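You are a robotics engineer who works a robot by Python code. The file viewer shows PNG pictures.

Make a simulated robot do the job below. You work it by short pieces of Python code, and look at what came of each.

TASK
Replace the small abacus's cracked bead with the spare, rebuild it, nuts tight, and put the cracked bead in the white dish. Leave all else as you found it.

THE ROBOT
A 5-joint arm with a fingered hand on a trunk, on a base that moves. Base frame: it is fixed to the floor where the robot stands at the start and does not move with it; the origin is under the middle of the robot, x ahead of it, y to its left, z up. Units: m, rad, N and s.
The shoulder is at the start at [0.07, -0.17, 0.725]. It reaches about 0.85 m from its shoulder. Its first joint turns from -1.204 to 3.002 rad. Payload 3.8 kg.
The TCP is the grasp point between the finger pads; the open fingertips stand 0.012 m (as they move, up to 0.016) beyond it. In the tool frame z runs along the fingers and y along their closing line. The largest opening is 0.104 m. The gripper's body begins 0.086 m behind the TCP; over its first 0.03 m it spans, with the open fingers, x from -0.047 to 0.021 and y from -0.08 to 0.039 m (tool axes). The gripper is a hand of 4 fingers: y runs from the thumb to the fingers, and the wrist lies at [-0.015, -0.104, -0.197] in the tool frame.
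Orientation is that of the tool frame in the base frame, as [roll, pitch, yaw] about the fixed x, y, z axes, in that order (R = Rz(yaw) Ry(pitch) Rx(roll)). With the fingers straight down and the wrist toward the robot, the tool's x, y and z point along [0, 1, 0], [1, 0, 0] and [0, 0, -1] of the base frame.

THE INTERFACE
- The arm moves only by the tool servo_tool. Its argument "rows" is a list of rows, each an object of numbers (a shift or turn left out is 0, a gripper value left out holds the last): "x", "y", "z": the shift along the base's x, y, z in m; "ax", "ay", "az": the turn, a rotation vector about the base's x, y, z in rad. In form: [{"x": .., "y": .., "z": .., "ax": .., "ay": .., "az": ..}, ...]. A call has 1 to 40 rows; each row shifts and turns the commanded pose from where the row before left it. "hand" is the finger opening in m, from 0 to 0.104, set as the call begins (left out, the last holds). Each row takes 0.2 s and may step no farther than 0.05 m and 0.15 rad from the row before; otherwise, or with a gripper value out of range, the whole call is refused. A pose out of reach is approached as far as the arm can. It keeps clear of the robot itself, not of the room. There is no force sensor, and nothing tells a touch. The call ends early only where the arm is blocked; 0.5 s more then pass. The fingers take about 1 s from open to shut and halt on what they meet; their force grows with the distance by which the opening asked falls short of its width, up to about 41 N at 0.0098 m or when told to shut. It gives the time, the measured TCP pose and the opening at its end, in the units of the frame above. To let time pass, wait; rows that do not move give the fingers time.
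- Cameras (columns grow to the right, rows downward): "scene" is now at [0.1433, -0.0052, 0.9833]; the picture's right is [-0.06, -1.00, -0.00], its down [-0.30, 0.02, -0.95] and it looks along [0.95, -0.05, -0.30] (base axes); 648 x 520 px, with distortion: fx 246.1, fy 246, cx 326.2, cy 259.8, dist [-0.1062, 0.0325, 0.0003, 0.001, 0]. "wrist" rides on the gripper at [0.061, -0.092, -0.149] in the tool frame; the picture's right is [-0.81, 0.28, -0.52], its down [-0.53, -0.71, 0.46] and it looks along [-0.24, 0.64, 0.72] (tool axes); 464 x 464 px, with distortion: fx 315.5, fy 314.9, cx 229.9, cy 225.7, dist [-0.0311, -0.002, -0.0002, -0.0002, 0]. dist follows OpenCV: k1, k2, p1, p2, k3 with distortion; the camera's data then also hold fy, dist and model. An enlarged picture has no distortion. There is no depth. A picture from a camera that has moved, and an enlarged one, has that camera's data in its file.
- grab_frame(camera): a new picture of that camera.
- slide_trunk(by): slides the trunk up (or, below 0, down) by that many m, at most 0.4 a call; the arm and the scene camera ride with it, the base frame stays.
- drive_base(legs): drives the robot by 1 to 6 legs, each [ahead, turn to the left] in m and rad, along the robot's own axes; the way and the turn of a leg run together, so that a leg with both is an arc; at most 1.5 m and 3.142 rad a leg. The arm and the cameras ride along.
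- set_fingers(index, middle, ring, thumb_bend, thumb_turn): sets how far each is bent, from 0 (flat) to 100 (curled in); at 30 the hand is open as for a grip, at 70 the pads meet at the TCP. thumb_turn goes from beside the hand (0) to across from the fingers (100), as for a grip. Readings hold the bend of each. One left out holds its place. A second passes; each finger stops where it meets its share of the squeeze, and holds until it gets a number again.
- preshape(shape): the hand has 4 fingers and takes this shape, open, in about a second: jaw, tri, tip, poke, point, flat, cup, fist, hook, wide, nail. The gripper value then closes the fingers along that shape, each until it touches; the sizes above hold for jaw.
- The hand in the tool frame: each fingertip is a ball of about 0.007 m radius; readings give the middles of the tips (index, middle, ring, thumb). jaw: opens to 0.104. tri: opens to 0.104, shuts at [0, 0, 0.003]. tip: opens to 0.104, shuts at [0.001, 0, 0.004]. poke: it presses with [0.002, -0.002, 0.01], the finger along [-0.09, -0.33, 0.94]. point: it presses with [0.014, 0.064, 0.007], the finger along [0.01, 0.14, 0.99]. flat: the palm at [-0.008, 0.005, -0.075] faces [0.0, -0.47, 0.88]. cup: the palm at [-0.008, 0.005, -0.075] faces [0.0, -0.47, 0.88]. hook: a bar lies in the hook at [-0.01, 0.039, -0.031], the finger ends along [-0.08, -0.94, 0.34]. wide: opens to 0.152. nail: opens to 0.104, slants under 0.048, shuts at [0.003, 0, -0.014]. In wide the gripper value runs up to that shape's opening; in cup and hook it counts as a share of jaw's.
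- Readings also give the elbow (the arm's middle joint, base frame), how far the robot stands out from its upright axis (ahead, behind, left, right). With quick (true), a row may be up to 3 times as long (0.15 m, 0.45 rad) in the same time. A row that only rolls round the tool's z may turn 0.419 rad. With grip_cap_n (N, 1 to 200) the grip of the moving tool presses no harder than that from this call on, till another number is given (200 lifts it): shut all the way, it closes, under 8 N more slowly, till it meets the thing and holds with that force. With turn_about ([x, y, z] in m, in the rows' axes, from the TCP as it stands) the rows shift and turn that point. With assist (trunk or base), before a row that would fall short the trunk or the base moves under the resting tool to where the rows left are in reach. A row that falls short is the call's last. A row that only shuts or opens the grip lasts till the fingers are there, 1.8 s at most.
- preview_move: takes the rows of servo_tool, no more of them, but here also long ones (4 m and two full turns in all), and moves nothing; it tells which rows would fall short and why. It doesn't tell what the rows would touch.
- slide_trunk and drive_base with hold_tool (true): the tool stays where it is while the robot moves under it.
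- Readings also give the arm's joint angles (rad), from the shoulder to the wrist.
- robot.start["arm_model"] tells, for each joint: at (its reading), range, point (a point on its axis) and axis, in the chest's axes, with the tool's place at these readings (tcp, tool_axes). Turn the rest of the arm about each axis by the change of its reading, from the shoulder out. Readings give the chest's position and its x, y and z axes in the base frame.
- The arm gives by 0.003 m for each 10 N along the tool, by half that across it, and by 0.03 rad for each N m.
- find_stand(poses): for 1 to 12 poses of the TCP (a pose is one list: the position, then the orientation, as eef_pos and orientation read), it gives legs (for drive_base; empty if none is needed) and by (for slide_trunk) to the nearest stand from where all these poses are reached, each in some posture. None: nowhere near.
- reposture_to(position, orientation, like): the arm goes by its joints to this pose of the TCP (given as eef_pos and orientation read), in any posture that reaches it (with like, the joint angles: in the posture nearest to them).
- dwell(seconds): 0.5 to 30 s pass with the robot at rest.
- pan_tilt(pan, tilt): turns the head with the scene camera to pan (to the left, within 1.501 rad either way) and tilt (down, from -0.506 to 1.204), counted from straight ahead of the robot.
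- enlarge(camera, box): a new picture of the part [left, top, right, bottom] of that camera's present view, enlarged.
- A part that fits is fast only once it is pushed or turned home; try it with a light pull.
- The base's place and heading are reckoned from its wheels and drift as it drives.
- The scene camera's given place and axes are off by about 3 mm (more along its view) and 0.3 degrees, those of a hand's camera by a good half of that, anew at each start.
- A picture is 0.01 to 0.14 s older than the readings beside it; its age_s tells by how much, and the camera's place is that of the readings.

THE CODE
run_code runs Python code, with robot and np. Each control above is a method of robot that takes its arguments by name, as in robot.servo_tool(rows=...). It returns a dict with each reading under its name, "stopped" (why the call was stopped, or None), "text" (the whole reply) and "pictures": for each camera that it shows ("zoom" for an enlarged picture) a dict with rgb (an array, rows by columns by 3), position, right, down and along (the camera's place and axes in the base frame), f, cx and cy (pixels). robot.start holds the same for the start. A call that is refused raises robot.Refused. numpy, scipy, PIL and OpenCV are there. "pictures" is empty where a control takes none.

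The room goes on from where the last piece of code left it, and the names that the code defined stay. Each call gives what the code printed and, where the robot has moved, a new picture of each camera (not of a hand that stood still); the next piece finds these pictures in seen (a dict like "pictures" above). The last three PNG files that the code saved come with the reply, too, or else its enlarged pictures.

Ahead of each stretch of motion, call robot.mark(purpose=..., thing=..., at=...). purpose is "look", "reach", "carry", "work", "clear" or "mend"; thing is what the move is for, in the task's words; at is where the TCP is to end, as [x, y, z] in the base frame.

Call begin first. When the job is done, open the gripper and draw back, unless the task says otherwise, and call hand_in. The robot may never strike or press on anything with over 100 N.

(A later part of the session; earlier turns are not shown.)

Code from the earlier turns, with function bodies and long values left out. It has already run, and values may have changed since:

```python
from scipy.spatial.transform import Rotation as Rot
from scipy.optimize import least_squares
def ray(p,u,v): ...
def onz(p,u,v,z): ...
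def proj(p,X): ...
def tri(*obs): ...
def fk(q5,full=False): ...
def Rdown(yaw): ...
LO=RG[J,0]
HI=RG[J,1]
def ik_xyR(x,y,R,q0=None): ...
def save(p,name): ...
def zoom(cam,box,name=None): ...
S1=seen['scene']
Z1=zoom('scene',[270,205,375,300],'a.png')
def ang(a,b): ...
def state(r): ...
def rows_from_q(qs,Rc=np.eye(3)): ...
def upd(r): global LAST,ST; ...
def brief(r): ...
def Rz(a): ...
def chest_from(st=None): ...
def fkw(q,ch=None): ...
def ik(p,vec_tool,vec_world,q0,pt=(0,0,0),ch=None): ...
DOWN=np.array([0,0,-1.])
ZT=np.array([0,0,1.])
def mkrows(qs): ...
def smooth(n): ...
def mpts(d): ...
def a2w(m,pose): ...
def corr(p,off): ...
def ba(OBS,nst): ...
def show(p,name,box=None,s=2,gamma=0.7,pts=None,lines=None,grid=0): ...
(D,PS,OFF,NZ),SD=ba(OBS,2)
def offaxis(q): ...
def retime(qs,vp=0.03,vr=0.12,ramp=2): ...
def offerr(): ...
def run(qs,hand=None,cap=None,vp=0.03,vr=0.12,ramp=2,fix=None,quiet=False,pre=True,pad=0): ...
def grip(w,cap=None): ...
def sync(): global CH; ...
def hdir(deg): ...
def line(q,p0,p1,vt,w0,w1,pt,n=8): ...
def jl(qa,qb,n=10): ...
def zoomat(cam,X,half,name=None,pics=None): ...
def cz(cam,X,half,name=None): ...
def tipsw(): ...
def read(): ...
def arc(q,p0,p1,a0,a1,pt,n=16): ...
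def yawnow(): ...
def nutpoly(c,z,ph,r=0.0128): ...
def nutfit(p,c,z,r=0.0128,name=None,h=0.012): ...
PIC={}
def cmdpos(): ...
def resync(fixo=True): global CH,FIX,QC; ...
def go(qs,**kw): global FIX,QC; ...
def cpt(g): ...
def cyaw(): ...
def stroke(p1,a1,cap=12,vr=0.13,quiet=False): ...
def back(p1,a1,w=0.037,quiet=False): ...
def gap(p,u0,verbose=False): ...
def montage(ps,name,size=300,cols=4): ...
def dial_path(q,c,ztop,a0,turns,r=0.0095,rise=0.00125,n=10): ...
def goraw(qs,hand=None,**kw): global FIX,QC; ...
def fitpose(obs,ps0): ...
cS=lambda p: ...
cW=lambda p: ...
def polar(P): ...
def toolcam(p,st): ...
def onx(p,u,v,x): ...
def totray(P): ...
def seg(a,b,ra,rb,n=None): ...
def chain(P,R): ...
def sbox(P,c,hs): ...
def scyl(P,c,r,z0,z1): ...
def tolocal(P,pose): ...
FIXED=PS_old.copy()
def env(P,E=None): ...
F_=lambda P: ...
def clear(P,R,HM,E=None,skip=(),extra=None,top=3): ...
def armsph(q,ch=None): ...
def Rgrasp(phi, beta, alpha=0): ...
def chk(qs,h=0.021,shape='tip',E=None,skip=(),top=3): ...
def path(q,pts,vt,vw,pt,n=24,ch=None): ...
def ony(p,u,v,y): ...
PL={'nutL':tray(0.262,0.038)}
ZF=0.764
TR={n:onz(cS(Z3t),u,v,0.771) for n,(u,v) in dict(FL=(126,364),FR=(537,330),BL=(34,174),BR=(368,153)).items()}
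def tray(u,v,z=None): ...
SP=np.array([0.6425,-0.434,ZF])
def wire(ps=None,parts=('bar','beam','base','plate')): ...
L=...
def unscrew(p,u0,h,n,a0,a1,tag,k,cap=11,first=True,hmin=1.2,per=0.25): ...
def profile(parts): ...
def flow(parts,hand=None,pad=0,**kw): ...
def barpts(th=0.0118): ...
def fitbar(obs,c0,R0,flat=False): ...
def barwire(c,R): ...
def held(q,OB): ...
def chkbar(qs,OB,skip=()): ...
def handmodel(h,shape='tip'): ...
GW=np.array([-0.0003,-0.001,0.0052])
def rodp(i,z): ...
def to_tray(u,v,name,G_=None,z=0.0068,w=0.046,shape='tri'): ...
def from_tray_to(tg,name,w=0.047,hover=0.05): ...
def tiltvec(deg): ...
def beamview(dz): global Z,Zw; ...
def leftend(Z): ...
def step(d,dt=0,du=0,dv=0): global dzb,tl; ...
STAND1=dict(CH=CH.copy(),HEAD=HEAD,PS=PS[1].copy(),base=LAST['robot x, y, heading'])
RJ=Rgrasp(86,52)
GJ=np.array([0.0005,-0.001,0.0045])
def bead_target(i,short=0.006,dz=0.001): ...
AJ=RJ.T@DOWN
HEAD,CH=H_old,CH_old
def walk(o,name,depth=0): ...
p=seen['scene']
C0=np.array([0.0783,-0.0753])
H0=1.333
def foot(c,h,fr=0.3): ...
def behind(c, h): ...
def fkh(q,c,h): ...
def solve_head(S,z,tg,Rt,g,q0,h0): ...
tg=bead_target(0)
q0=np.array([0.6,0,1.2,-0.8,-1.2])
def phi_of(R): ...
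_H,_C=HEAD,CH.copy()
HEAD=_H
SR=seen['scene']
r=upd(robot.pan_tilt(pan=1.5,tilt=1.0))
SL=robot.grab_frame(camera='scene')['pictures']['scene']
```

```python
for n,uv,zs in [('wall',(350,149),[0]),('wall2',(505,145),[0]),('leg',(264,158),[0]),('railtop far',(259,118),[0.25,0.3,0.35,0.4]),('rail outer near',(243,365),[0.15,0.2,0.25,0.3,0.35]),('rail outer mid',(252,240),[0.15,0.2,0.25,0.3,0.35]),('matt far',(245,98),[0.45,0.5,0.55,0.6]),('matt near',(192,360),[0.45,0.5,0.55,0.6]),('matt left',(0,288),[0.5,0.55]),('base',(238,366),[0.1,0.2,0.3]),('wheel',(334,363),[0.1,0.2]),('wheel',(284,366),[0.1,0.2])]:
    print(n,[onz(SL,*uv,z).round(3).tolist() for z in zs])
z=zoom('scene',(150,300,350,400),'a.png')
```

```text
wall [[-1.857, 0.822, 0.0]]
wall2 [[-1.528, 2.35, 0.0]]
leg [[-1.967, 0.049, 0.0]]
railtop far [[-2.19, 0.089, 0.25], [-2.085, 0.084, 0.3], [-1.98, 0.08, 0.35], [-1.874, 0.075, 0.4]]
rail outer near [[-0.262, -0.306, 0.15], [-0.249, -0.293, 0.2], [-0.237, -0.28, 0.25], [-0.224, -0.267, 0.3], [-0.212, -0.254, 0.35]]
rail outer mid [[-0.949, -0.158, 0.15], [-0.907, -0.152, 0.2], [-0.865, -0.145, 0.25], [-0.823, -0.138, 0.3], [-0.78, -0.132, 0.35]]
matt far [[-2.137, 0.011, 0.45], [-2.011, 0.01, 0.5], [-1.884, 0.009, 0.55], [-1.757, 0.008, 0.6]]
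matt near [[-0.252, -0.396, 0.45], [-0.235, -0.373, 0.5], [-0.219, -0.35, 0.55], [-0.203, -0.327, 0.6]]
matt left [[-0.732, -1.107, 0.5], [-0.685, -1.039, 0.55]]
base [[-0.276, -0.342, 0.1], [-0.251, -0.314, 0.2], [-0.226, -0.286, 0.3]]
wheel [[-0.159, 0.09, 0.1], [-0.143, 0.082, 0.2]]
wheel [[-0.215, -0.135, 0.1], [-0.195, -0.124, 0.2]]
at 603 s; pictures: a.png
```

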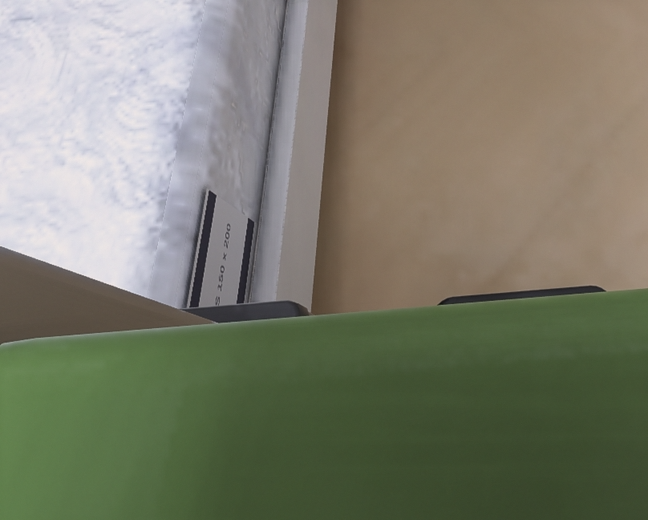

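```python
eb=np.array([0.977,-0.21]);nb=np.array([0.21,0.977])
def bedclear(c,h,end=0.2):
    F=foot(c,h,0.27);pts=np.vstack([F[i]*(1-s)+F[(i+1)%4]*s for i in range(4) for s in [np.linspace(0,1,60)[:,None]]])
    a=pts@eb-end;b=pts@nb+0.357
    return (np.hypot(np.maximum(a,0),np.maximum(b,0))+np.minimum(np.maximum(a,b),0)).min()
print(bedclear(C0,H0))
def ikm(p,vt,vw,q,pt,c,n=6):
    best=ik(p,vt,vw,q,pt,c)
    rs=np.random.RandomState(0)
    for i in range(n):
        if best[1]<1e-5: break
        r_=ik(p,vt,vw,np.array([rs.uniform(-.5,.8),rs.uniform(0,1),rs.uniform(1,2.2),rs.uniform(-1.5,-.5),rs.uniform(-1.5,0.5)]),pt,c)
        if r_[1]<best[1]: best=r_
    return best
res=[]
for z in (1.16,1.22,1.28,1.34):
  for sx in (0.30,0.35,0.40,0.44):
    for off in (0,0.03,0.07,0.12,0.18):
        sy=-0.320+(sx-0.205)*np.tan(np.radians(31))+off
        q,h,c,e=solve_head(np.array([sx,sy]),z,bead_target(0),RJ,GJ,np.array([-0.1,0.3,2,-0.9,-0.8]),0.7)
        if e>1e-4: continue
        bc=bedclear(c[:2],h)
        if bc<-0.02: continue
        HEAD=h;ph=[];qq=q;ok=True;mq=1
        for zz in (0.015,0.031,0.047,0.08,0.11,0.145):
            qq,e=ik(bead_target(0)+[0,0,zz],AJ,DOWN,qq,GJ,c);ph.append(phi_of(fkw(qq,c)[1]));ok&=e<1e-4;mq=min(mq,(qq-LO).min(),(HI-qq).min())
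        if not ok: continue
        tr=[]
        for uv in [(0.14,0.165),(0.185,0.158),(0.262,0.105),(0.265,0.16),(0.208,0.041)]:
            qt,e=ikm(tray(*uv,ZF+0.009),AJ,DOWN,q,GJ,c,3);tr.append(e<1e-4)
        print(z,sx,off,'c',c[:2].round(3),'h',round(h,2),'q',q.round(2),'phi',np.round(ph,1),'m',round(mq,2),'tray',''.join('x' if t else '.' for t in tr),'bed',round(bc,3))
HEAD=_H
```

```text
0.02528840707943003
1.16 0.35 0.07 c [ 0.184 -0.086] h 0.75 q [-0.25  0.58  2.2  -0.95 -0.47] phi [84.8 83.3 81.7 78.4 75.6 72.9] m 0.05 tray .x.x. bed -0.01
1.16 0.35 0.12 c [ 0.188 -0.027] h 0.69 q [-0.39  0.79  2.23 -0.84 -0.28] phi [84.2 81.8 78.9 73.4 69.3 65.7] m 0.01 tray xx.x. bed 0.012
1.22 0.3 0.18 c [ 0.136 -0.001] h 0.71 q [-0.37  0.8   1.92 -0.56 -0.26] phi [85.9 85.7 85.4 84.3 82.9 80.1] m 0.23 tray .x.x. bed -0.0
1.22 0.35 0.07 c [ 0.19  -0.073] h 0.67 q [-0.24  0.39  2.03 -0.76 -0.7 ] phi [85.5 84.8 84.1 82.3 80.3 77.9] m 0.13 tray ..xxx bed -0.014
1.22 0.35 0.12 c [ 0.191 -0.021] h 0.66 q [-0.36  0.58  2.06 -0.67 -0.51] phi [85.5 84.8 83.8 80.7 77.  72.5] m 0.08 tray .x.xx bed 0.01
1.22 0.4 0 c [ 0.252 -0.094] h 0.54 q [-0.26 -0.    2.11 -0.79 -1.13] phi [86. 86. 86. 86. 86. 86.] m 0.03 tray ..x.. bed -0.001
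1.28 0.3 0.18 c [ 0.136 -0.   ] h 0.71 q [-0.32  0.64  1.72 -0.4  -0.43] phi [86.  86.  85.9 85.4 84.4 84.8] m 0.37 tray ..x.x bed -0.001
1.28 0.35 0.07 c [ 0.193 -0.068] h 0.64 q [-0.23  0.28  1.83 -0.56 -0.81] phi [85.8 85.5 85.1 84.2 83.  81.3] m 0.25 tray ....x bed -0.015
1.28 0.35 0.12 c [ 0.192 -0.019] h 0.64 q [-0.33  0.45  1.86 -0.49 -0.65] phi [85.9 85.6 85.3 84.2 82.5 79.3] m 0.21 tray ..x.x bed 0.009
1.28 0.4 0 c [ 0.252 -0.094] h 0.54 q [-0.27 -0.    1.9  -0.58 -1.13] phi [86. 86. 86. 86. 86. 86.] m 0.17 tray ..x.. bed -0.001
1.28 0.4 0.03 c [ 0.25  -0.068] h 0.57 q [-0.32  0.12  1.94 -0.56 -1.  ] phi [85.9 85.8 85.7 85.4 84.9 84.3] m 0.13 tray ..x.. bed 0.011
1.28 0.4 0.07 c [ 0.249 -0.029] h 0.58 q [-0.39  0.26  1.96 -0.52 -0.85] phi [85.9 85.8 85.7 85.1 84.2 82.6] m 0.09 tray ..x.x bed 0.033
1.28 0.4 0.18 c [0.258 0.093] h 0.49 q [-0.58  0.6   1.95 -0.3  -0.56] phi [ 87.5  89.9  94.4 124.4 143.8 160.3] m 0.27 tray ..x.x bed 0.095
1.28 0.44 0 c [ 0.292 -0.07 ] h 0.54 q [-0.41 -0.    2.   -0.53 -1.13] phi [86. 86. 86. 86. 86. 86.] m 0.05 tray ..x.. bed 0.041
1.28 0.44 0.03 c [ 0.292 -0.041] h 0.55 q [-0.46  0.11  2.03 -0.51 -1.02] phi [86.  86.  86.  85.8 85.4 84.8] m 0.02 tray ..xxx bed 0.057
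1.28 0.44 0.18 c [0.308 0.129] h 0.41 q [-0.69  0.61  2.   -0.23 -0.6 ] phi [ 88.7  93.6 103.9 133.4 152.3 172.4] m 0.15 tray ..x.x bed 0.142
1.34 0.3 0.18 c [ 0.136 -0.001] h 0.72 q [-0.25  0.52  1.49 -0.23 -0.55] phi [86.1 86.2 86.3 86.4 86.4 86.3] m 0.52 tray x.... bed 0.001
1.34 0.35 0.07 c [ 0.194 -0.066] h 0.62 q [-0.2   0.22  1.6  -0.35 -0.88] phi [85.9 85.8 85.7 85.2 84.6 83.6] m 0.41 tray xx..x bed -0.012
1.34 0.35 0.12 c [ 0.193 -0.019] h 0.64 q [-0.29  0.36  1.62 -0.3  -0.74] phi [86.  86.  86.  85.7 85.1 83.9] m 0.38 tray x.... bed 0.008
1.34 0.35 0.18 c [0.194 0.044] h 0.62 q [-0.38  0.5   1.62 -0.2  -0.6 ] phi [ 86.5  87.   87.7  89.6  93.8 122.1] m 0.43 tray x.... bed 0.042
1.34 0.4 0 c [ 0.252 -0.094] h 0.54 q [-0.25 -0.    1.67 -0.37 -1.13] phi [86. 86. 86. 86. 86. 86.] m 0.33 tray xxxxx bed -0.001
1.34 0.4 0.03 c [ 0.25  -0.067] h 0.57 q [-0.29  0.09  1.7  -0.35 -1.03] phi [86.  86.  85.9 85.8 85.6 85.2] m 0.3 tray xx..x bed 0.011
1.34 0.4 0.07 c [ 0.248 -0.03 ] h 0.58 q [-0.36  0.21  1.73 -0.32 -0.91] phi [86.  86.1 86.1 86.  85.7 85. ] m 0.27 tray xx..x bed 0.034
1.34 0.4 0.12 c [0.249 0.021] h 0.58 q [-0.44  0.34  1.74 -0.25 -0.77] phi [86.3 86.6 86.9 87.7 88.5 90.1] m 0.27 tray xx..x bed 0.06
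1.34 0.4 0.18 c [0.253 0.087] h 0.54 q [-0.52  0.49  1.72 -0.14 -0.64] phi [ 86.9  88.2  89.8  95.6 111.9 137.3] m 0.3 tray xx..x bed 0.093
1.34 0.44 0 c [ 0.292 -0.07 ] h 0.54 q [-0.38 -0.    1.77 -0.33 -1.13] phi [86. 86. 86. 86. 86. 86.] m 0.22 tray xxxxx bed 0.041
1.34 0.44 0.03 c [ 0.291 -0.041] h 0.55 q [-0.42  0.09  1.79 -0.31 -1.04] phi [86.  86.1 86.1 86.1 86.1 85.8] m 0.2 tray xxx.x bed 0.057
1.34 0.44 0.07 c [ 0.292 -0.001] h 0.55 q [-0.48  0.2   1.81 -0.27 -0.92] phi [86.2 86.4 86.6 87.  87.3 87.4] m 0.18 tray xx..x bed 0.078
1.34 0.44 0.12 c [0.294 0.053] h 0.53 q [-0.55  0.34  1.8  -0.19 -0.8 ] phi [ 86.6  87.3  88.1  90.6  95.1 131.6] m 0.28 tray xx..x bed 0.101
1.34 0.44 0.18 c [0.3  0.12] h 0.48 q [-0.63  0.49  1.77 -0.07 -0.68] phi [ 87.5  89.5  92.3 103.3 124.2 147.3] m 0.19 tray xx..x bed 0.137
at 603 s; pictures: none, as the robot has not moved
```

```python
def solve_h(c,tg,Rt,g,q0,h0):
    def f(x):
        P,R=fkh(x[:5],c,x[5]);return np.r_[P+R@g-tg,0.2*Rot.from_matrix(R@Rt.T).as_rotvec()]
    r=least_squares(f,np.r_[q0,h0],bounds=(np.r_[LO,-1.5],np.r_[HI,2.0]));return r.x[:5],r.x[5],np.sqrt(2*r.cost)
for cx,cy in [(0.19,0.205),(0.23,0.2),(0.19,0.15),(0.23,0.15),(0.2,0.1),(0.25,0.1),(0.2,0.05),(0.25,0.05)]:
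  for z in (1.34,1.38,1.42,1.46):
        c=np.array([cx,cy,z]);q,h,e=solve_h(c,bead_target(0),RJ,GJ,np.array([-0.4,0.5,1.5,-0.1,-0.6]),0.5)
        if e>1e-4: print(c,'no',round(e,4));continue
        HEAD=h;ph=[];qq=q;ok=True;mq=1
        for zz in (0.015,0.031,0.047,0.065,0.08,0.11,0.145):
            qq,e=ik(bead_target(0)+[0,0,zz],AJ,DOWN,qq,GJ,c);ph.append(phi_of(fkw(qq,c)[1]));ok&=e<1e-4;mq=min(mq,(qq-LO).min(),(HI-qq).min())
        tr=[]
        for uv in [(0.14,0.165),(0.185,0.158),(0.262,0.105),(0.265,0.16),(0.208,0.041)]:
            qt,e=ikm(tray(*uv,ZF+0.009),AJ,DOWN,qq,GJ,c,3);tr.append(e<1e-4)
        print(c,ok,'h',round(h,2),'q',q.round(2),'phi',np.round(ph,1),'m',round(mq,2),'tray',''.join('x' if t else '.' for t in tr))
HEAD=_H
```

```text
[0.19  0.205 1.34 ] True h 0.54 q [-0.51  0.77  1.41  0.15 -0.36] phi [ 88.8  92.6  97.3 103.6 109.3 120.8 133.1] m 0.34 tray .....
[0.19  0.205 1.38 ] True h 0.6 q [-0.46  0.69  1.22  0.28 -0.41] phi [ 88.3  91.2  94.6  99.3 103.7 113.8 125.9] m 0.35 tray .....
[0.19  0.205 1.42 ] True h 0.65 q [-0.38  0.62  0.97  0.44 -0.46] phi [ 88.1  90.6  93.4  97.  100.5 108.6 119.4] m 0.38 tray .....
[0.19  0.205 1.46 ] True h 0.74 q [-0.24  0.56  0.56  0.69 -0.5 ] phi [ 88.6  91.3  94.1  97.4 100.4 107.1 116.2] m 0.42 tray .....
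[0.23 0.2  1.34] True h 0.49 q [-0.56  0.73  1.53  0.11 -0.43] phi [ 88.8  92.6  97.5 104.3 110.7 123.7 137.7] m 0.28 tray .....
[0.23 0.2  1.38] True h 0.54 q [-0.52  0.65  1.34  0.23 -0.48] phi [ 88.2  91.   94.4  99.2 104.  115.1 128.9] m 0.29 tray .....
[0.23 0.2  1.42] True h 0.6 q [-0.45  0.58  1.11  0.38 -0.52] phi [ 87.9  90.2  92.9  96.4 100.  108.6 120.7] m 0.33 tray .....
[0.23 0.2  1.46] True h 0.66 q [-0.34  0.52  0.8   0.57 -0.56] phi [ 88.   90.1  92.5  95.5  98.3 105.1 114.9] m 0.37 tray .....
[0.19 0.15 1.34] True h 0.57 q [-0.48  0.7   1.51  0.02 -0.42] phi [ 88.   90.7  94.5 100.4 106.6 120.3 134.7] m 0.34 tray .....
[0.19 0.15 1.38] True h 0.61 q [-0.43  0.62  1.32  0.14 -0.48] phi [ 87.6  89.7  92.3  96.  100.1 110.8 125.1] m 0.37 tray .....
[0.19 0.15 1.42] True h 0.65 q [-0.36  0.56  1.1   0.29 -0.52] phi [ 87.5  89.2  91.3  94.1  97.  104.5 116.4] m 0.4 tray .....
[0.19 0.15 1.46] True h 0.71 q [-0.26  0.51  0.79  0.48 -0.56] phi [ 87.6  89.4  91.3  93.8  96.1 101.9 111. ] m 0.45 tray .....
[0.23 0.15 1.34] True h 0.52 q [-0.54  0.65  1.6  -0.01 -0.49] phi [ 87.9  90.7  94.4 100.5 107.3 122.7 138.9] m 0.29 tray x....
[0.23 0.15 1.38] True h 0.56 q [-0.49  0.58  1.42  0.12 -0.55] phi [ 87.6  89.6  92.1  95.9 100.  111.5 127.6] m 0.31 tray .....
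[0.23 0.15 1.42] True h 0.6 q [-0.42  0.52  1.21  0.26 -0.59] phi [ 87.4  89.   91.   93.7  96.5 104.2 117.1] m 0.35 tray .....
[0.23 0.15 1.46] True h 0.65 q [-0.33  0.46  0.94  0.42 -0.62] phi [ 87.4  88.9  90.7  92.9  95.1 100.6 110. ] m 0.41 tray .....
[0.2  0.1  1.34] True h 0.59 q [-0.46  0.6   1.59 -0.1  -0.51] phi [ 87.2  88.7  90.8  94.4  99.1 115.3 134. ] m 0.35 tray x....
[0.2  0.1  1.38] True h 0.62 q [-0.41  0.53  1.42  0.03 -0.57] phi [ 87.   88.2  89.8  92.   94.5 103.1 120.3] m 0.39 tray .....
[0.2  0.1  1.42] True h 0.65 q [-0.34  0.48  1.2   0.17 -0.61] phi [ 86.9  88.   89.3  91.   92.8  97.9 108.7] m 0.45 tray .....
[0.2  0.1  1.46] True h 0.68 q [-0.25  0.43  0.93  0.34 -0.65] phi [ 87.   88.1  89.4  90.9  92.3  96.1 103. ] m 0.51 tray .....
[0.25 0.1  1.34] True h 0.53 q [-0.53  0.52  1.7  -0.12 -0.61] phi [ 87.1  88.6  90.6  94.   98.5 116.6 138.8] m 0.29 tray xx...
[0.25 0.1  1.38] True h 0.56 q [-0.48  0.46  1.53  0.01 -0.66] phi [ 87.   88.2  89.6  91.7  94.1 102.4 122. ] m 0.33 tray .....
[0.25 0.1  1.42] True h 0.59 q [-0.42  0.41  1.32  0.14 -0.7 ] phi [ 86.9  87.9  89.1  90.7  92.4  97.1 107.8] m 0.4 tray .....
[0.25 0.1  1.46] True h 0.62 q [-0.34  0.37  1.08  0.3  -0.73] phi [ 86.9  87.8  88.9  90.3  91.6  95.  101.4] m 0.46 tray .....
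[0.2  0.05 1.34] True h 0.61 q [-0.4   0.5   1.63 -0.19 -0.6 ] phi [ 86.5  87.2  87.9  89.   90.3  95.8 124.7] m 0.41 tray xx...
[0.2  0.05 1.38] True h 0.63 q [-0.35  0.44  1.45 -0.06 -0.65] phi [ 86.5  87.1  87.8  88.7  89.6  92.3 101.2] m 0.52 tray .....
[0.2  0.05 1.42] True h 0.65 q [-0.29  0.4   1.25  0.08 -0.69] phi [86.5 87.1 87.8 88.6 89.3 91.3 95.5] m 0.59 tray .....
[0.2  0.05 1.46] True h 0.68 q [-0.2   0.36  0.99  0.24 -0.73] phi [86.6 87.3 87.9 88.7 89.5 91.2 94.2] m 0.63 tray .....
[0.25 0.05 1.34] True h 0.56 q [-0.47  0.41  1.73 -0.21 -0.71] phi [ 86.5  87.2  87.9  88.9  90.1  94.1 126.2] m 0.35 tray xx..x
[0.25 0.05 1.38] True h 0.58 q [-0.43  0.36  1.56 -0.08 -0.75] phi [86.5 87.1 87.7 88.6 89.5 91.9 98.5] m 0.45 tray x....
[0.25 0.05 1.42] True h 0.6 q [-0.37  0.32  1.36  0.06 -0.78] phi [86.5 87.  87.6 88.4 89.1 91.  94.5] m 0.54 tray .....
[0.25 0.05 1.46] True h 0.62 q [-0.29  0.29  1.12  0.21 -0.81] phi [86.5 87.1 87.7 88.4 89.  90.6 93.1] m 0.57 tray .....
at 603 s; pictures: none, as the robot has not moved
```

```python
print(FIXED,TR,PL,SP,STAND1)
print(tolocal(np.array([TR[k] for k in TR]),FIXED).round(3))
```

```text
[ 0.763  -0.065  -0.1952] {'FL': array([ 0.6419, -0.2224,  0.771 ]), 'FR': array([ 0.5851, -0.5181,  0.771 ]), 'BL': array([ 0.8356, -0.2677,  0.771 ]), 'BR': array([ 0.7781, -0.5581,  0.771 ])} {'nutL': array([ 0.631, -0.489,  0.764]), 'nutR': array([ 0.7032, -0.4411,  0.764 ]), 'w3': array([ 0.6921, -0.3829,  0.7708]), 'w2': array([ 0.7291, -0.3606,  0.7708]), 'w1': array([ 0.7645, -0.3359,  0.7708]), 'beam': array([ 0.6879, -0.2818,  0.7875]), 'bar': array([ 0.6879, -0.2818,  0.776 ])} [ 0.6425 -0.434   0.764 ] {'CH': array([0.1489, 0.2138, 1.1037]), 'HEAD': -0.19, 'PS': array([ 0.7577, -0.0661, -0.1502]), 'base': [0.1492,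 0.2086, -0.188]}
[[ 0.178 -0.088  0.771]
 [ 0.479 -0.087  0.771]
 [ 0.185  0.111  0.771]
 [ 0.481  0.111  0.771]]
at 603 s; pictures: none, as the robot has not moved
```

```python
show(SR,'a.png',(180,60,490,215),4.5)
print([ (n,tolocal(onz(SR,*uv,0.76)[None],FIXED).round(3)) for n,uv in [('table FL',(197,173)),('table L mid',(222,114)),('table front',(355,186.5)),('table FR',(575,200))]])
```

```text
[('table FL', array([[-0.307, -0.098,  0.76 ]])), ('table L mid', array([[-0.294,  0.176,  0.76 ]])), ('table front', array([[ 0.158, -0.144,  0.76 ]])), ('table FR', array([[ 0.806, -0.156,  0.76 ]]))]
at 603 s; pictures: a.png
```

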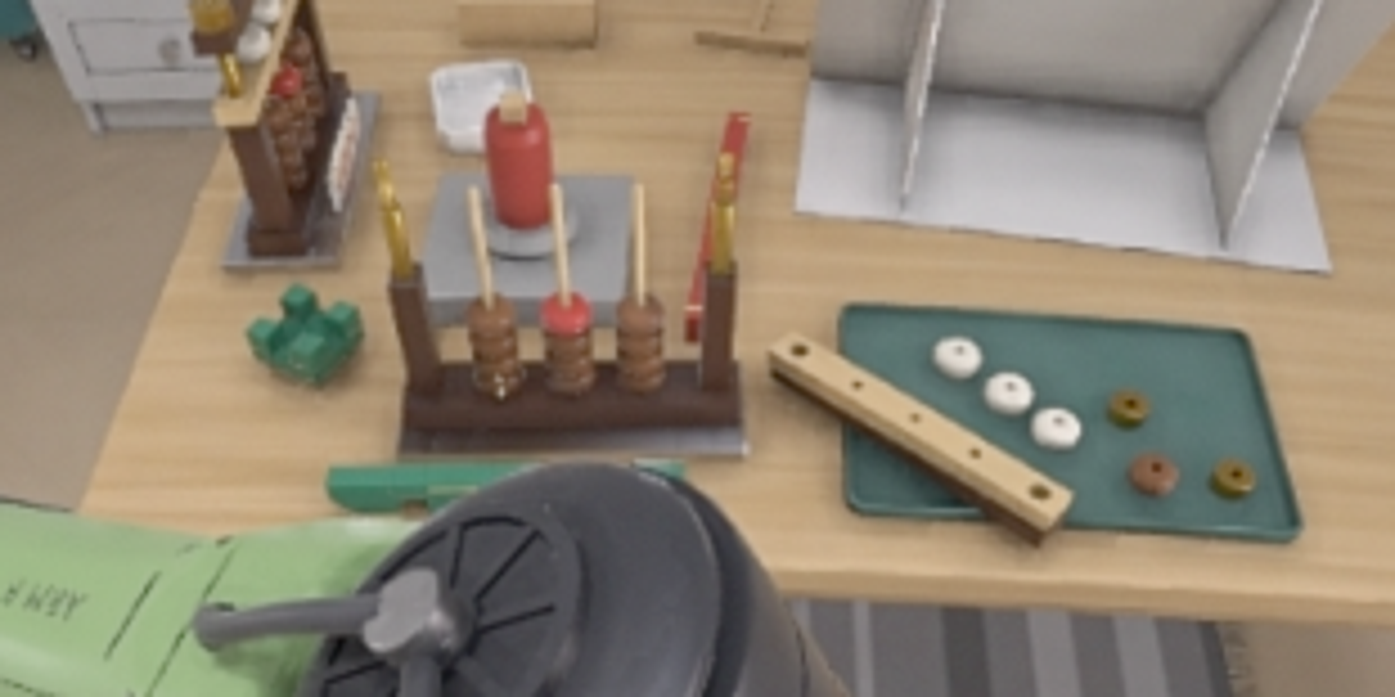

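```python
_env0=env
def fl(u,v,z): return a2w((u,v,z),FIXED)
def w2f(P): return tolocal(np.array(P,float)[None],FIXED)[0]
# things on the tray, kept in the table-fixed frame so that they follow re-measurements
LOC={k:w2f(v) for k,v in PL.items()};LOC['spare']=w2f(SP);LOC['barsyaw']=np.radians(-51)-FIXED[2]
PARK={k:LOC[k][:2] for k in ('nutL','nutR','w1','w2','w3','spare')};BARS=[2]
def env(P,E=None):
    o=_env0(P,E);F=tolocal(P,FIXED)
    for k,c in PARK.items(): o['p_'+k]=scyl(F,c,0.0115,0.764,0.7755)-0.004
    if BARS[0]:
        a=LOC['barsyaw'];d=F[:,:2]-LOC['bar'][:2];n=np.array([-np.sin(a),np.cos(a)]);t=np.array([np.cos(a),np.sin(a)])
        o['bars']=sbox(np.c_[d@t,d@n,F[:,2]],(0,0,0.771+0.006*BARS[0]),(0.11,0.014,0.006*BARS[0]))
    o['rim']=np.abs(sbox(np.c_[F[:,:2],np.zeros(len(F))],(0.33,0.012,0),(0.151,0.099,1)))
    o['rim']=np.hypot(o['rim'],np.maximum(F[:,2]-0.769,0))-0.002
    return o
print(LOC)
def test(c,h,spot,vt,g,z,q0,hh,shape):
    global HEAD,CH
    a,b=HEAD,CH;HEAD,CH=h,np.array(c)
    q,e=ikm(fl(*spot,z),vt,DOWN,q0,g,CH,4)
    out=('--',round(e,3)) if e>1e-4 else (q.round(2).tolist(),round(phi_of(fkw(q)[1])),chk([q],hh,shape,skip=('table',),top=2))
    HEAD,CH=a,b;return out
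S1p=((0.189,0.206,1.104),-0.187)
for spot in [(-0.175,-0.035),(-0.235,-0.035),(-0.2,-0.09),(-0.26,-0.09),(0.14,-0.04),(0.125,-0.10),(0.15,-0.08),(0.32,0.075),(0.37,0.07)]:
    print(spot,'UP',test(*S1p,spot,ZT,GW,0.7668,np.array([1,0,1.2,-1.5,0]),0.03,'tri'))
    for c,h in [((0.25,0.05,1.35),0.565),((0.25,0.0,1.33),0.58)]:
        print('    ',test(c,h,spot,AJ,GJ,0.769,np.array([-0.4,0.4,1.6,-0.2,-0.7]),0.025,'tip'))
```

```text
{'nutL': array([ 0.4415, -0.0472,  0.764 ]), 'nutR': array([0.3806, 0.0143, 0.764 ]), 'w3': array([ 0.3256, -0.0078,  0.7708]), 'w2': array([0.2965, 0.0241, 0.7708]), 'w1': array([0.2654, 0.054 , 0.7708]), 'beam': array([ 0.2272, -0.0317,  0.7875]), 'bar': array([ 0.2272, -0.0317,  0.776 ]), 'spare': array([ 0.3853, -0.0466,  0.764 ]), 'barsyaw': np.float64(-0.6948889219061989)}
(-0.175, -0.035) UP ([0.5, -0.34, 1.65, -1.6, -0.51], 32, [(-3.4, 'thumb', 'boat', 0), (3.0, 'middle', 'castle', 0)])
     ([-0.22, 0.05, 1.51, -0.23, -1.07], 86, [(-3.8, 'thumb', 'boat', 0), (24.8, 'thumb', 'plate', 0)])
     ([-0.18, -0.03, 1.55, -0.31, -1.16], 89, [(-3.1, 'thumb', 'boat', 0), (24.0, 'thumb', 'plate', 0)])
(-0.235, -0.035) UP ('--', 0.017)
     ([-0.11, -0.04, 1.41, -0.24, -1.18], 88, [(36.5, 'thumb', 'boat', 0), (44.4, 'thumb', 'castle', 0)])
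     ([-0.06, -0.11, 1.42, -0.31, -1.26], 91, [(34.5, 'thumb', 'boat', 0), (43.2, 'thumb', 'castle', 0)])
(-0.2, -0.09) UP ('--', 0.015)
     ([-0.29, -0.08, 1.56, -0.22, -1.22], 88, [(10.3, 'thumb', 'boat', 0), (67.0, 'thumb', 'plate', 0)])
     ([-0.24, -0.16, 1.58, -0.29, -1.31], 91, [(9.1, 'thumb', 'boat', 0), (66.1, 'thumb', 'plate', 0)])
(-0.26, -0.09) UP ('--', 0.062)
     ([-0.17, -0.16, 1.45, -0.23, -1.32], 91, [(64.9, 'thumb', 'boat', 0), (98.7, 'thumb', 'castle', 0)])
     ([-0.12, -0.23, 1.45, -0.29, -1.4], 94, [(62.5, 'thumb', 'boat', 0), (97.4, 'thumb', 'castle', 0)])
(0.14, -0.04) UP ([0.43, 0.3, 1.79, -1.65, 0.47], -32, [(-6.0, 'middle', 'bars', 0), (5.6, 'middle', 'rim', 0)])
     ([-0.74, 0.71, 1.32, 0.53, -0.54], 100, [(-3.6, 'index', 'plate', 0), (0.6, 'thumb', 'rim', 0)])
     ([-0.78, 0.72, 1.51, 0.39, -0.56], 102, [(-2.3, 'index', 'plate', 0), (0.4, 'thumb', 'rim', 0)])
(0.125, -0.1) UP ([0.28, 0.32, 2.04, -1.76, 0.53], -32, [(19.5, 'middle', 'rim', 0), (21.0, 'index', 'plate', 0)])
     ([-0.84, 0.64, 1.44, 0.51, -0.66], 102, [(14.1, 'index', 'boat', 0), (17.5, 'thumb', 'rim', 0)])
     ([-0.87, 0.62, 1.63, 0.35, -0.68], 104, [(14.6, 'index', 'boat', 0), (17.0, 'thumb', 'rim', 0)])
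(0.15, -0.08) UP ([0.33, 0.36, 1.94, -1.73, 0.58], -37, [(-5.8, 'middle', 'rim', 0), (17.4, 'middle', 'bars', 0)])
     ([-0.82, 0.7, 1.34, 0.6, -0.61], 103, [(-5.5, 'thumb', 'rim', 0), (30.5, 'index', 'boat', 0)])
     ([-0.87, 0.7, 1.54, 0.46, -0.63], 106, [(-5.3, 'thumb', 'rim', 0), (32.6, 'index', 'boat', 0)])
(0.32, 0.075) UP ([0.95, 0.46, 0.74, -1.14, 0.44], -45, [(-3.6, 'index', 'rim', 0), (2.0, 'thumb', 'p_w2', 0)])
     ([-0.38, 0.79, 0.47, 0.91, -0.27], 78, [(-6.2, 'index', 'p_w1', 0), (9.3, 'index', 'p_w2', 0)])
     ([-0.55, 0.85, 0.74, 0.89, -0.31], 91, [(-4.9, 'index', 'p_w1', 0), (3.2, 'index', 'p_w2', 0)])
(0.37, 0.07) UP ([1.09, 0.51, 0.44, -0.98, 0.39], -47, [(1.7, 'index', 'rim', 0), (22.6, 'thumb', 'p_nutR', 0)])
     ([-0.24, 0.77, 0.15, 1.01, -0.24], 69, [(4.9, 'thumb', 'p_nutR', 0), (13.6, 'index', 'p_w2', 0)])
     ([-0.49, 0.83, 0.51, 1.02, -0.28], 86, [(13.3, 'index', 'p_w2', 0), (14.5, 'thumb', 'p_nutR', 0)])
at 603 s; pictures: none, as the robot has not moved
```

```python
for c in [(0.25,0.0,1.33),(0.25,0.02,1.34),(0.27,0.02,1.34),(0.27,0.0,1.32),(0.25,0.04,1.34),(0.28,0.04,1.35)]:
    c=np.array(c);q,h,e=solve_h(c,bead_target(0),RJ,GJ,np.array([-0.4,0.5,1.5,-0.1,-0.6]),0.5)
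    HEAD=h;qq=q;ph=[];mq=1
    for zz in (0.047,0.08,0.11,0.13,0.145):
        qq,e=ik(bead_target(0)+[0,0,zz],AJ,DOWN,qq,GJ,c);ph.append(phi_of(fkw(qq,c)[1]));mq=min(mq,(qq-LO).min(),(HI-qq).min())
    HEAD=h+0.02;d=phi_of(fkw(ik(bead_target(0),AJ,DOWN,q,GJ,c)[0],c)[1])-86
    HEAD=_H
    PARK.pop('spare',None)
    print(c,round(h,3),q.round(2),np.round(ph,1),round(mq,2),'dphi/0.02',round(d,2),'bed',round(bedclear(c[:2],h),3));print('   spare',test(c,h,LOC['spare'][:2],AJ,GJ,0.773,np.array([-0.5,0.8,0.8,0.9,-0.3]),0.025,'tip'))
    PARK['spare']=LOC['spare'][:2]
def drive_sim(c,h,legs,n=12):
    out=[(np.array(c),h)];c=np.array(c,float)
    for a,t in legs:
        for i in range(n):
            hm=h+t/n/2;c=c+a/n*np.array([np.cos(hm),np.sin(hm)])*np.sinc(t/n/2/np.pi);h+=t/n;out.append((c.copy(),h))
    return out
```

```text
[0.25 0.   1.33] 0.578 [-0.42  0.3   1.78 -0.31 -0.82] [86.4 86.6 86.6 86.4 86.1] 0.22 dphi/0.02 1.34 bed 0.05
   spare ([-0.72, 0.78, 0.56, 1.27, -0.48], 100, [(0.9, 'thumb', 'p_nutL', 0), (8.9, 'index', 'rim', 0)])
[0.25 0.02 1.34] 0.575 [-0.44  0.34  1.74 -0.25 -0.78] [86.9 87.6 88.4 89.  89.7] 0.26 dphi/0.02 1.46 bed 0.06
   spare ([-0.62, 0.75, 0.4, 1.31, -0.44], 94, [(2.6, 'thumb', 'p_nutL', 0), (10.6, 'index', 'rim', 0)])
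[0.27 0.02 1.34] 0.558 [-0.47  0.3   1.77 -0.25 -0.82] [87.  87.8 88.6 89.3 90. ] 0.23 dphi/0.02 1.46 bed 0.073
   spare ([-0.66, 0.74, 0.44, 1.32, -0.47], 95, [(2.2, 'thumb', 'p_nutL', 0), (10.3, 'index', 'rim', 0)])
[0.27 0.   1.32] 0.56 [-0.46  0.26  1.85 -0.34 -0.86] [86.5 86.7 86.7 86.5 86.2] 0.15 dphi/0.02 1.38 bed 0.063
   spare ([-0.79, 0.8, 0.64, 1.29, -0.51], 104, [(0.3, 'thumb', 'p_nutL', 0), (8.1, 'index', 'rim', 0)])
[0.25 0.04 1.34] 0.567 [-0.46  0.39  1.74 -0.22 -0.73] [ 87.5  89.1  91.5  95.5 117.3] 0.35 dphi/0.02 1.62 bed 0.069
   spare ([-0.55, 0.74, 0.26, 1.35, -0.41], 89, [(4.0, 'thumb', 'p_nutL', 0), (12.3, 'index', 'rim', 0)])
[0.28 0.04 1.35] 0.547 [-0.5   0.32  1.75 -0.18 -0.81] [87.6 89.1 91.4 94.1 99.6] 0.29 dphi/0.02 1.56 bed 0.088
   spare ([-0.55, 0.7, 0.26, 1.37, -0.45], 88, [(4.3, 'thumb', 'p_nutL', 0), (12.6, 'index', 'rim', 0)])
at 603 s; pictures: none, as the robot has not moved
```

```python
from scipy.optimize import minimize
cT=np.array([0.26,0.005,1.33]);q,hT,e=solve_h(cT,bead_target(0),RJ,GJ,np.array([-0.4,0.5,1.5,-0.1,-0.6]),0.5);print(hT,q,e)
def plan_legs(c0,h0,cT,hT,x0,cl=0.03,start_ok=0.0):
    n=len(x0)//2
    def end(x):
        c,h=drive_sim(c0,h0,x.reshape(n,2),4)[-1];return np.r_[c-cT[:2],h-hT]
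    def cl_(x): return np.array([bedclear(c,h) for c,h in drive_sim(c0,h0,x.reshape(n,2),6)[1:]])-cl
    cost=lambda x:np.sum(np.sqrt(x[::2]**2+1e-5))+0.25*np.sum(np.sqrt(x[1::2]**2+1e-4))
    r=minimize(cost,np.array(x0,float),constraints=[dict(type='eq',fun=end),dict(type='ineq',fun=cl_)],method='SLSQP',options=dict(maxiter=80))
    return r.x.reshape(n,2).round(3),round(r.fun,3),np.abs(end(r.x)).max().round(4),(cl_(r.x).min()+cl).round(3)
for x0 in ([0.15,-1.4,0.1,0.6],[0.1,-0.3,0.05,-1.2,0.12,0.7],[0.3,-0.6,-0.1,-0.2],[0.2,-0.8,0.1,-0.8,-0.05,0.8]):
    print(plan_legs(C0,H0,cT,hT,x0,0.022))
```

```text
0.5682191581041145 [-0.4403  0.2885  1.7988 -0.3051 -0.8311] 2.8390378297976784e-09
(array([[ 0.15, -1.4 ],
       [ 0.1 ,  0.6 ]]), np.float64(0.75), np.float64(0.0352), np.float64(-0.033))
(array([[ 0.053, -0.149],
       [ 0.288, -2.25 ],
       [-0.075,  1.635]]), np.float64(1.425), np.float64(0.0), np.float64(0.022))
(array([[ 0.104, -0.555],
       [ 0.092, -0.229]]), np.float64(0.392), np.float64(0.0652), np.float64(0.019))
(array([[ 0.224, -1.139],
       [ 0.002, -3.085],
       [ 0.124,  3.46 ]]), np.float64(2.273), np.float64(0.0), np.float64(0.022))
at 603 s; pictures: none, as the robot has not moved
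```

```python
def arcv(h,t): return np.array([np.cos(h+t/2),np.sin(h+t/2)])*np.sinc(t/2/np.pi)
def scan_legs(c0,h0,cT,hT,a0s,t0s,t1s,cl=0.015,end=0.2):
    out=[]
    for a0 in a0s:
      for t0 in (t0s if a0 else [0]):
        c1=c0+a0*arcv(h0,t0);h1=h0+t0
        for t1 in t1s:
            t2=hT-h1-t1;A=np.c_[arcv(h1,t1),arcv(h1+t1,t2)]
            if abs(np.linalg.det(A))<0.02: continue
            a1,a2=np.linalg.solve(A,cT[:2]-c1)
            legs=([[a0,t0]] if a0 else [])+[[a1,t1],[a2,t2]]
            cost=sum(abs(a)+0.25*abs(t)+0.08 for a,t in legs)
            if cost>1.6: continue
            S=drive_sim(c0,h0,legs,8);m=min(bedclear(c,h,end) for c,h in S[1:])
            if m>cl: out.append((round(cost,3),round(m,3),np.round(legs,3).tolist(),np.max([c[0] for c,h in S]).round(2)))
    return sorted(out)
for o in scan_legs(C0,H0,cT,hT,[0,0.06,0.09,0.12,0.15],[0,-0.2,-0.4,-0.6],np.arange(-2.4,0.5,0.1))[:12]: print(o)
```

```text
at 603 s; pictures: none, as the robot has not moved
```

```python
for cT in (np.array([0.26,0.005,1.33]),np.array([0.275,0.012,1.335])):
    q,hT,e=solve_h(cT,bead_target(0),RJ,GJ,np.array([-0.4,0.5,1.5,-0.1,-0.6]),0.5);print(cT,hT)
    for o in scan_legs(C0,H0,cT,hT,[0,0.06,0.09,0.12,0.15,0.2],[0,-0.3,-0.6,-0.9,-1.2],np.arange(-2.4,0.5,0.1),0.012,0.16)[:6]: print(o)
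```

```text
[0.26  0.005 1.33 ] 0.5682191581041145
(np.float64(1.51), np.float64(0.012), [[0.12, -0.6], [0.13, -1.8], [0.011, 1.635]], np.float64(0.26))
(np.float64(1.518), np.float64(0.013), [[0.09, -0.3], [0.178, -2.1], [0.001, 1.635]], np.float64(0.26))
(np.float64(1.526), np.float64(0.019), [[0.06, 0.0], [0.216, -2.4], [0.001, 1.635]], np.float64(0.26))
(np.float64(1.537), np.float64(0.013), [[0.09, 0.0], [0.113, -2.4], [0.085, 1.635]], np.float64(0.26))
[0.275 0.012 1.335] 0.5561852679756207
(np.float64(1.479), np.float64(0.016), [[0.09, -0.3], [0.188, -2.0], [0.005, 1.523]], np.float64(0.28))
(np.float64(1.488), np.float64(0.02), [[0.06, 0.0], [0.218, -2.3], [0.014, 1.523]], np.float64(0.28))
(np.float64(1.489), np.float64(0.015), [[0.12, -0.3], [0.04, -2.0], [0.133, 1.523]], np.float64(0.28))
(np.float64(1.498), np.float64(0.017), [[0.09, 0.0], [0.119, -2.3], [0.094, 1.523]], np.float64(0.27))
(np.float64(1.508), np.float64(0.014), [[0.12, 0.0], [0.019, -2.3], [0.173, 1.523]], np.float64(0.28))
(np.float64(1.515), np.float64(0.017), [[0.12, -0.6], [0.177, -1.7], [-0.022, 1.523]], np.float64(0.29))
at 603 s; pictures: none, as the robot has not moved
```

```python
for cT in (np.array([0.27,0.035,1.34]),np.array([0.28,0.055,1.345]),np.array([0.31,0.06,1.35]),np.array([0.30,0.08,1.355])):
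    q,hT,e=solve_h(cT,bead_target(0),RJ,GJ,np.array([-0.4,0.5,1.5,-0.1,-0.6]),0.5)
    HEAD=hT;qq=q;ph=[];mq=1
    for zz in (0.047,0.08,0.11,0.13,0.145):
        qq,e=ik(bead_target(0)+[0,0,zz],AJ,DOWN,qq,GJ,cT);ph.append(phi_of(fkw(qq,cT)[1]));mq=min(mq,(qq-LO).min(),(HI-qq).min())
    HEAD=_H
    print(cT,hT,np.round(ph,1),round(mq,2),test(cT,hT,LOC['spare'][:2],AJ,GJ,0.773,np.array([-0.5,0.8,0.8,0.9,-0.3]),0.025,'tip')[:2])
    for o in scan_legs(C0,H0,cT,hT,[0,0.06,0.09,0.12],[0,-0.3,-0.6],np.arange(-2.4,0.5,0.1),0.012,0.16)[:3]: print('   ',o)
```

```text
[0.27  0.035 1.34 ] 0.5528001734729631 [87.4 88.8 90.7 93.  98.3] 0.27 ([-0.61, 0.74, 0.34, 1.35, -0.45], 92)
    (np.float64(1.227), np.float64(0.021), [[0.308, -1.8], [-0.054, 1.02]], np.float64(0.32))
    (np.float64(1.25), np.float64(0.015), [[0.06, -0.3], [0.221, -1.5], [-0.024, 1.02]], np.float64(0.29))
    (np.float64(1.256), np.float64(0.013), [[0.12, -0.6], [0.116, -1.3], [0.025, 1.12]], np.float64(0.27))
[0.28  0.055 1.345] 0.537675393046237 [ 88.2  90.6  95.1 105.9 127.3] 0.31 ([-0.51, 0.71, 0.18, 1.39, -0.42], 86)
    (np.float64(0.975), np.float64(0.013), [[0.258, -1.5], [0.006, 0.705]], np.float64(0.28))
    (np.float64(1.08), np.float64(0.019), [[0.293, -1.6], [-0.026, 0.805]], np.float64(0.3))
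    (np.float64(1.111), np.float64(0.019), [[0.12, -0.6], [0.101, -1.0], [0.048, 0.805]], np.float64(0.28))
[0.31 0.06 1.35] 0.5172905077976425 [ 88.4  91.2  96.4 107.8 129.2] 0.25 ([-0.5, 0.68, 0.11, 1.44, -0.44], 84)
    (np.float64(1.001), np.float64(0.013), [[0.258, -1.5], [0.038, 0.684]], np.float64(0.31))
    (np.float64(1.055), np.float64(0.02), [[0.296, -1.6], [0.003, 0.784]], np.float64(0.31))
    (np.float64(1.136), np.float64(0.018), [[0.06, -0.3], [0.224, -1.3], [0.016, 0.784]], np.float64(0.31))
[0.3   0.08  1.355] 0.5142866824505774 [ 89.2  93.4 102.5 119.3 133.1] 0.24 ([-0.27, 0.72, 0.96, -1.48, 1.19], -54)
    (np.float64(0.843), np.float64(0.012), [[0.205, -1.2], [0.083, 0.381]], np.float64(0.3))
    (np.float64(0.896), np.float64(0.022), [[0.242, -1.3], [0.049, 0.481]], np.float64(0.3))
    (np.float64(0.921), np.float64(0.016), [[0.09, -0.6], [0.177, -0.6], [0.02, 0.381]], np.float64(0.3))
at 603 s; pictures: none, as the robot has not moved
```

```python
LEG=onz(S1,267.5,401,0)[:2];print('leg',LEG)
cT=np.array([0.266,0.02,1.335]);q,hT,e=solve_h(cT,bead_target(0),RJ,GJ,np.array([-0.4,0.5,1.5,-0.1,-0.6]),0.5)
opts=scan_legs(C0,H0,cT,hT,[0],[0],np.arange(-2.2,-1.5,0.05),0.012,0.16)
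def legclear(legs):
    m=9
    for c,h in drive_sim(C0,H0,legs,12):
        d=(LEG-c)@Rz(h)[:2,:2];m=min(m,np.hypot(max(d[0]-0.27,0),max(abs(d[1])-0.309,0))-0.03)
    return round(m,3)
for o in opts[:4]: print(o,legclear(o[2]))
legs=opts[0][2];assert legclear(legs)>0.01
P_,_=fkh(ST['q'],cT,hT)
robot.mark(purpose='reach',thing='brown beads on the left rod',at=[float(v) for v in P_])
r=upd(robot.slide_trunk(by=float(cT[2]-ST['c'][2])));print(r['stopped'],ST['c'])
r=upd(robot.pan_tilt(pan=-0.82,tilt=0.98))
r=upd(robot.drive_base(legs=legs));print(r['text'])
```

```text
leg [0.7132 0.2268]
(np.float64(1.554), np.float64(0.016), [[0.384, -2.15], [-0.127, 1.377]], np.float64(0.38)) -0.024
Traceback (most recent call last):
  File "code114", line 10, in <module>
    legs=opts[0][2];assert legclear(legs)>0.01
                           ^^^^^^^^^^^^^^^^^^^
AssertionError
at 603 s; pictures: none, as the robot has not moved
```

```python
for cT in (np.array([0.266,0.02,1.335]),np.array([0.27,0.03,1.335]),np.array([0.255,0.03,1.335])):
    q,hT,e=solve_h(cT,bead_target(0),RJ,GJ,np.array([-0.4,0.5,1.5,-0.1,-0.6]),0.5);print(cT,hT,test(cT,hT,LOC['spare'][:2],AJ,GJ,0.773,np.array([-0.5,0.8,0.8,0.9,-0.3]),0.025,'tip')[:2])
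    opts=scan_legs(C0,H0,cT,hT,[0,0.04,0.07,0.1],[0,-0.2,-0.4],np.arange(-2.3,-1.2,0.1),0.012,0.16)
    for o in [o for o in opts if legclear(o[2])>0.01][:3]: print('   ',o,legclear(o[2]))
```

```text
[0.266 0.02  1.335] 0.5601812697181495 ([-0.67, 0.76, 0.46, 1.32, -0.47], 96)
    (np.float64(1.362), np.float64(0.018), [[0.07, -0.2], [0.191, -1.9], [0.004, 1.327]], np.float64(0.27)) 0.055
    (np.float64(1.418), np.float64(0.013), [[0.04, -0.2], [0.272, -1.8], [-0.06, 1.227]], np.float64(0.32)) 0.014
    (np.float64(1.42), np.float64(0.019), [[0.1, -0.4], [0.171, -1.8], [-0.003, 1.427]], np.float64(0.27)) 0.051
[0.27  0.03  1.335] 0.5532724198314546 ([-0.65, 0.75, 0.4, 1.34, -0.46], 94)
    (np.float64(1.2), np.float64(0.016), [[0.293, -1.8], [-0.042, 1.02]], np.float64(0.31)) 0.012
    (np.float64(1.312), np.float64(0.014), [[0.1, -0.4], [0.141, -1.6], [0.026, 1.22]], np.float64(0.27)) 0.064
    (np.float64(1.314), np.float64(0.019), [[0.07, -0.2], [0.196, -1.8], [0.002, 1.22]], np.float64(0.27)) 0.048
[0.255 0.03  1.335] 0.565432638314918 ([-0.62, 0.75, 0.37, 1.34, -0.43], 93)
    (np.float64(1.299), np.float64(0.013), [[0.1, -0.4], [0.135, -1.6], [0.015, 1.232]], np.float64(0.26)) 0.07
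    (np.float64(1.322), np.float64(0.018), [[0.07, -0.2], [0.193, -1.8], [-0.011, 1.232]], np.float64(0.27)) 0.051
    (np.float64(1.363), np.float64(0.022), [[0.1, -0.2], [0.106, -1.9], [0.059, 1.332]], np.float64(0.25)) 0.1
at 603 s; pictures: none, as the robot has not moved
```

```python
cT=np.array([0.27,0.025,1.33]);q,hT,e=solve_h(cT,bead_target(0),RJ,GJ,np.array([-0.4,0.5,1.5,-0.1,-0.6]),0.5)
opts=[o for o in scan_legs(C0,H0,cT,hT,[0.07],[-0.2],np.arange(-2.0,-1.7,0.05),0.015,0.16) if legclear(o[2])>0.03];print(hT,opts[:2])
legs=opts[0][2]
P_,_=fkh(ST['q'],cT,hT)
robot.mark(purpose='reach',thing='brown beads on the left rod',at=[float(v) for v in P_])
r=upd(robot.slide_trunk(by=float(cT[2]-ST['c'][2])));print(r['stopped'],ST['c'])
r=upd(robot.pan_tilt(pan=-0.82,tilt=0.98))
r=upd(robot.drive_base(legs=legs));print(r['text'])
```

```text
0.5538492169056165 [(np.float64(1.339), np.float64(0.019), [[0.07, -0.2], [0.195, -1.85], [0.004, 1.271]], np.float64(0.27)), (np.float64(1.39), np.float64(0.024), [[0.07, -0.2], [0.213, -1.9], [-0.012, 1.321]], np.float64(0.28))]
None [ 0.0798 -0.0754  1.329 ]
time: 617.9
eef_pos: [1.0162, 0.0526, 1.2166]
orientation: [-3.14, -0.001, 1.509]
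opening: 0.0446
shape: tri
bend: [53.0, 53.0, 95.0, 53.0, 100.0]
fingertips: [[0.0091, 0.0287, 0.0038], [-0.0092, 0.0303, 0.0035], [-0.0251, -0.0068, -0.0558], [-0.0001, -0.0305, 0.0031]]
joint angles: [1.068, 0.414, 0.0, 1.421, 0.0, -1.904, 0.326]
elbow: [0.7359, -0.0335, 1.2036]
trunk travel left (down, up): [-0.782, 0.158]
robot x, y, heading: [0.2707, 0.0294, 0.568]
stands out: [0.694, 0.272, 0.309, 0.441]
chest position: [0.2696, 0.0283, 1.3291]
chest axes: [[0.8411, 0.5409, -0.0003], [-0.5409, 0.8411, 0.0003], [0.0004, -0.0001, 1.0]]
head pan, tilt: [-0.822, 0.977]
cut short: leg 2
at 618 s; pictures: scene, wrist
```

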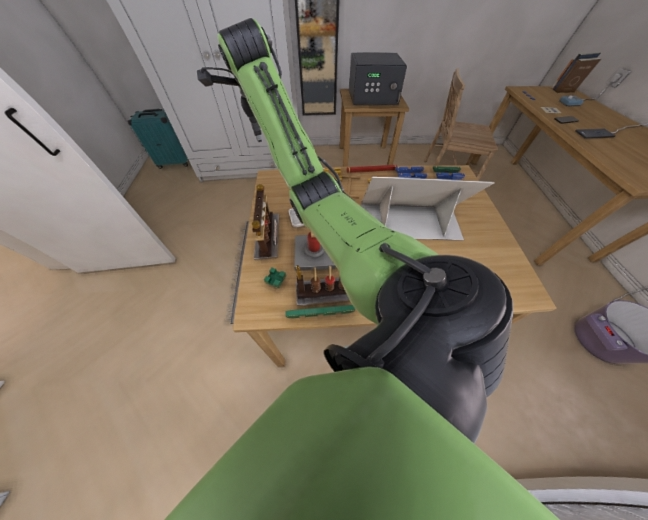

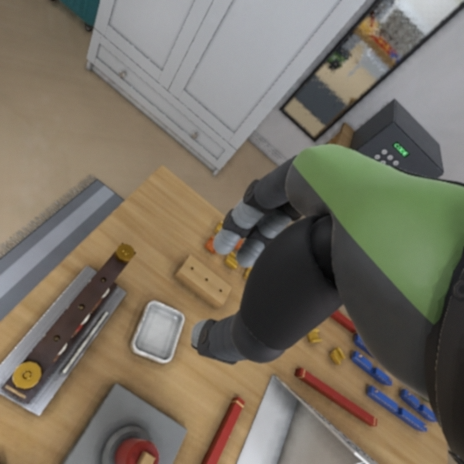

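```python
print(r['stopped'],[k for k in r.keys()]);print(r.get('cut_short'))
PIC['dish_w']=seen['wrist'];PIC['st2']=seen['scene']
HEAD=float(np.arctan2(ST['Rc'][1,0],ST['Rc'][0,0]));print(HEAD);resync()
Z1=cz('scene',a2w((0,0,0.83),PS[1]),42,None)
L=[proj(Z1,np.array(l)) for l in wire(parts=('base',))]+[proj(Z1,np.array([rodp(i,0.85),rodp(i,0.923)])) for i in range(3)]+[proj(Z1,np.array([a2w((s*D['Ls'],0,z),PS[1]) for z in (0.871,0.9415)])) for s in (-1,1)]
show(Z1,'a.png',None,2,lines=L,grid=50);print(Z1['rgb'].shape,Z1['f'])
```

```text
None ['stopped', 'text', 'time', 'eef_pos', 'orientation', 'opening', 'shape', 'bend', 'fingertips', 'joint angles', 'elbow', 'trunk travel left (down, up)', 'robot x, y, heading', 'stands out', 'chest position', 'chest axes', 'head pan, tilt', 'cut short', 'pictures']
None
0.5714997053256397
resync cmd-read mm [-0.5 -1.2  2.5] CH [0.269  0.0286 1.3297] fix None
Traceback (most recent call last):
  File "code117", line 4, in <module>
    Z1=cz('scene',a2w((0,0,0.83),PS[1]),42,None)
  File "code19", line 60, in cz
    p=robot.grab_frame(camera=cam)['pictures'];return corr(zoomat(cam,X,half,name,p),OFF[cam[0]])
                                                           ~~~~~~^^^^^^^^^^^^^^^^^^^
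  File "code19", line 58, in zoomat
    return zoom(cam,[c[0]-hx,c[1]-h,c[0]+hx,c[1]+h],name)
  File "code5", line 4, in zoom
    p=robot.enlarge(camera=cam,box=[int(round(b)) for b in box])['pictures']['zoom']
      ~~~~~~~~~~~~~^^^^^^^^^^^^^^^^^^^^^^^^^^^^^^^^^^^^^^^^^^^^^
Refused: -31468 is not a number from 0 to 648
at 618 s; pictures: scene, wrist
```

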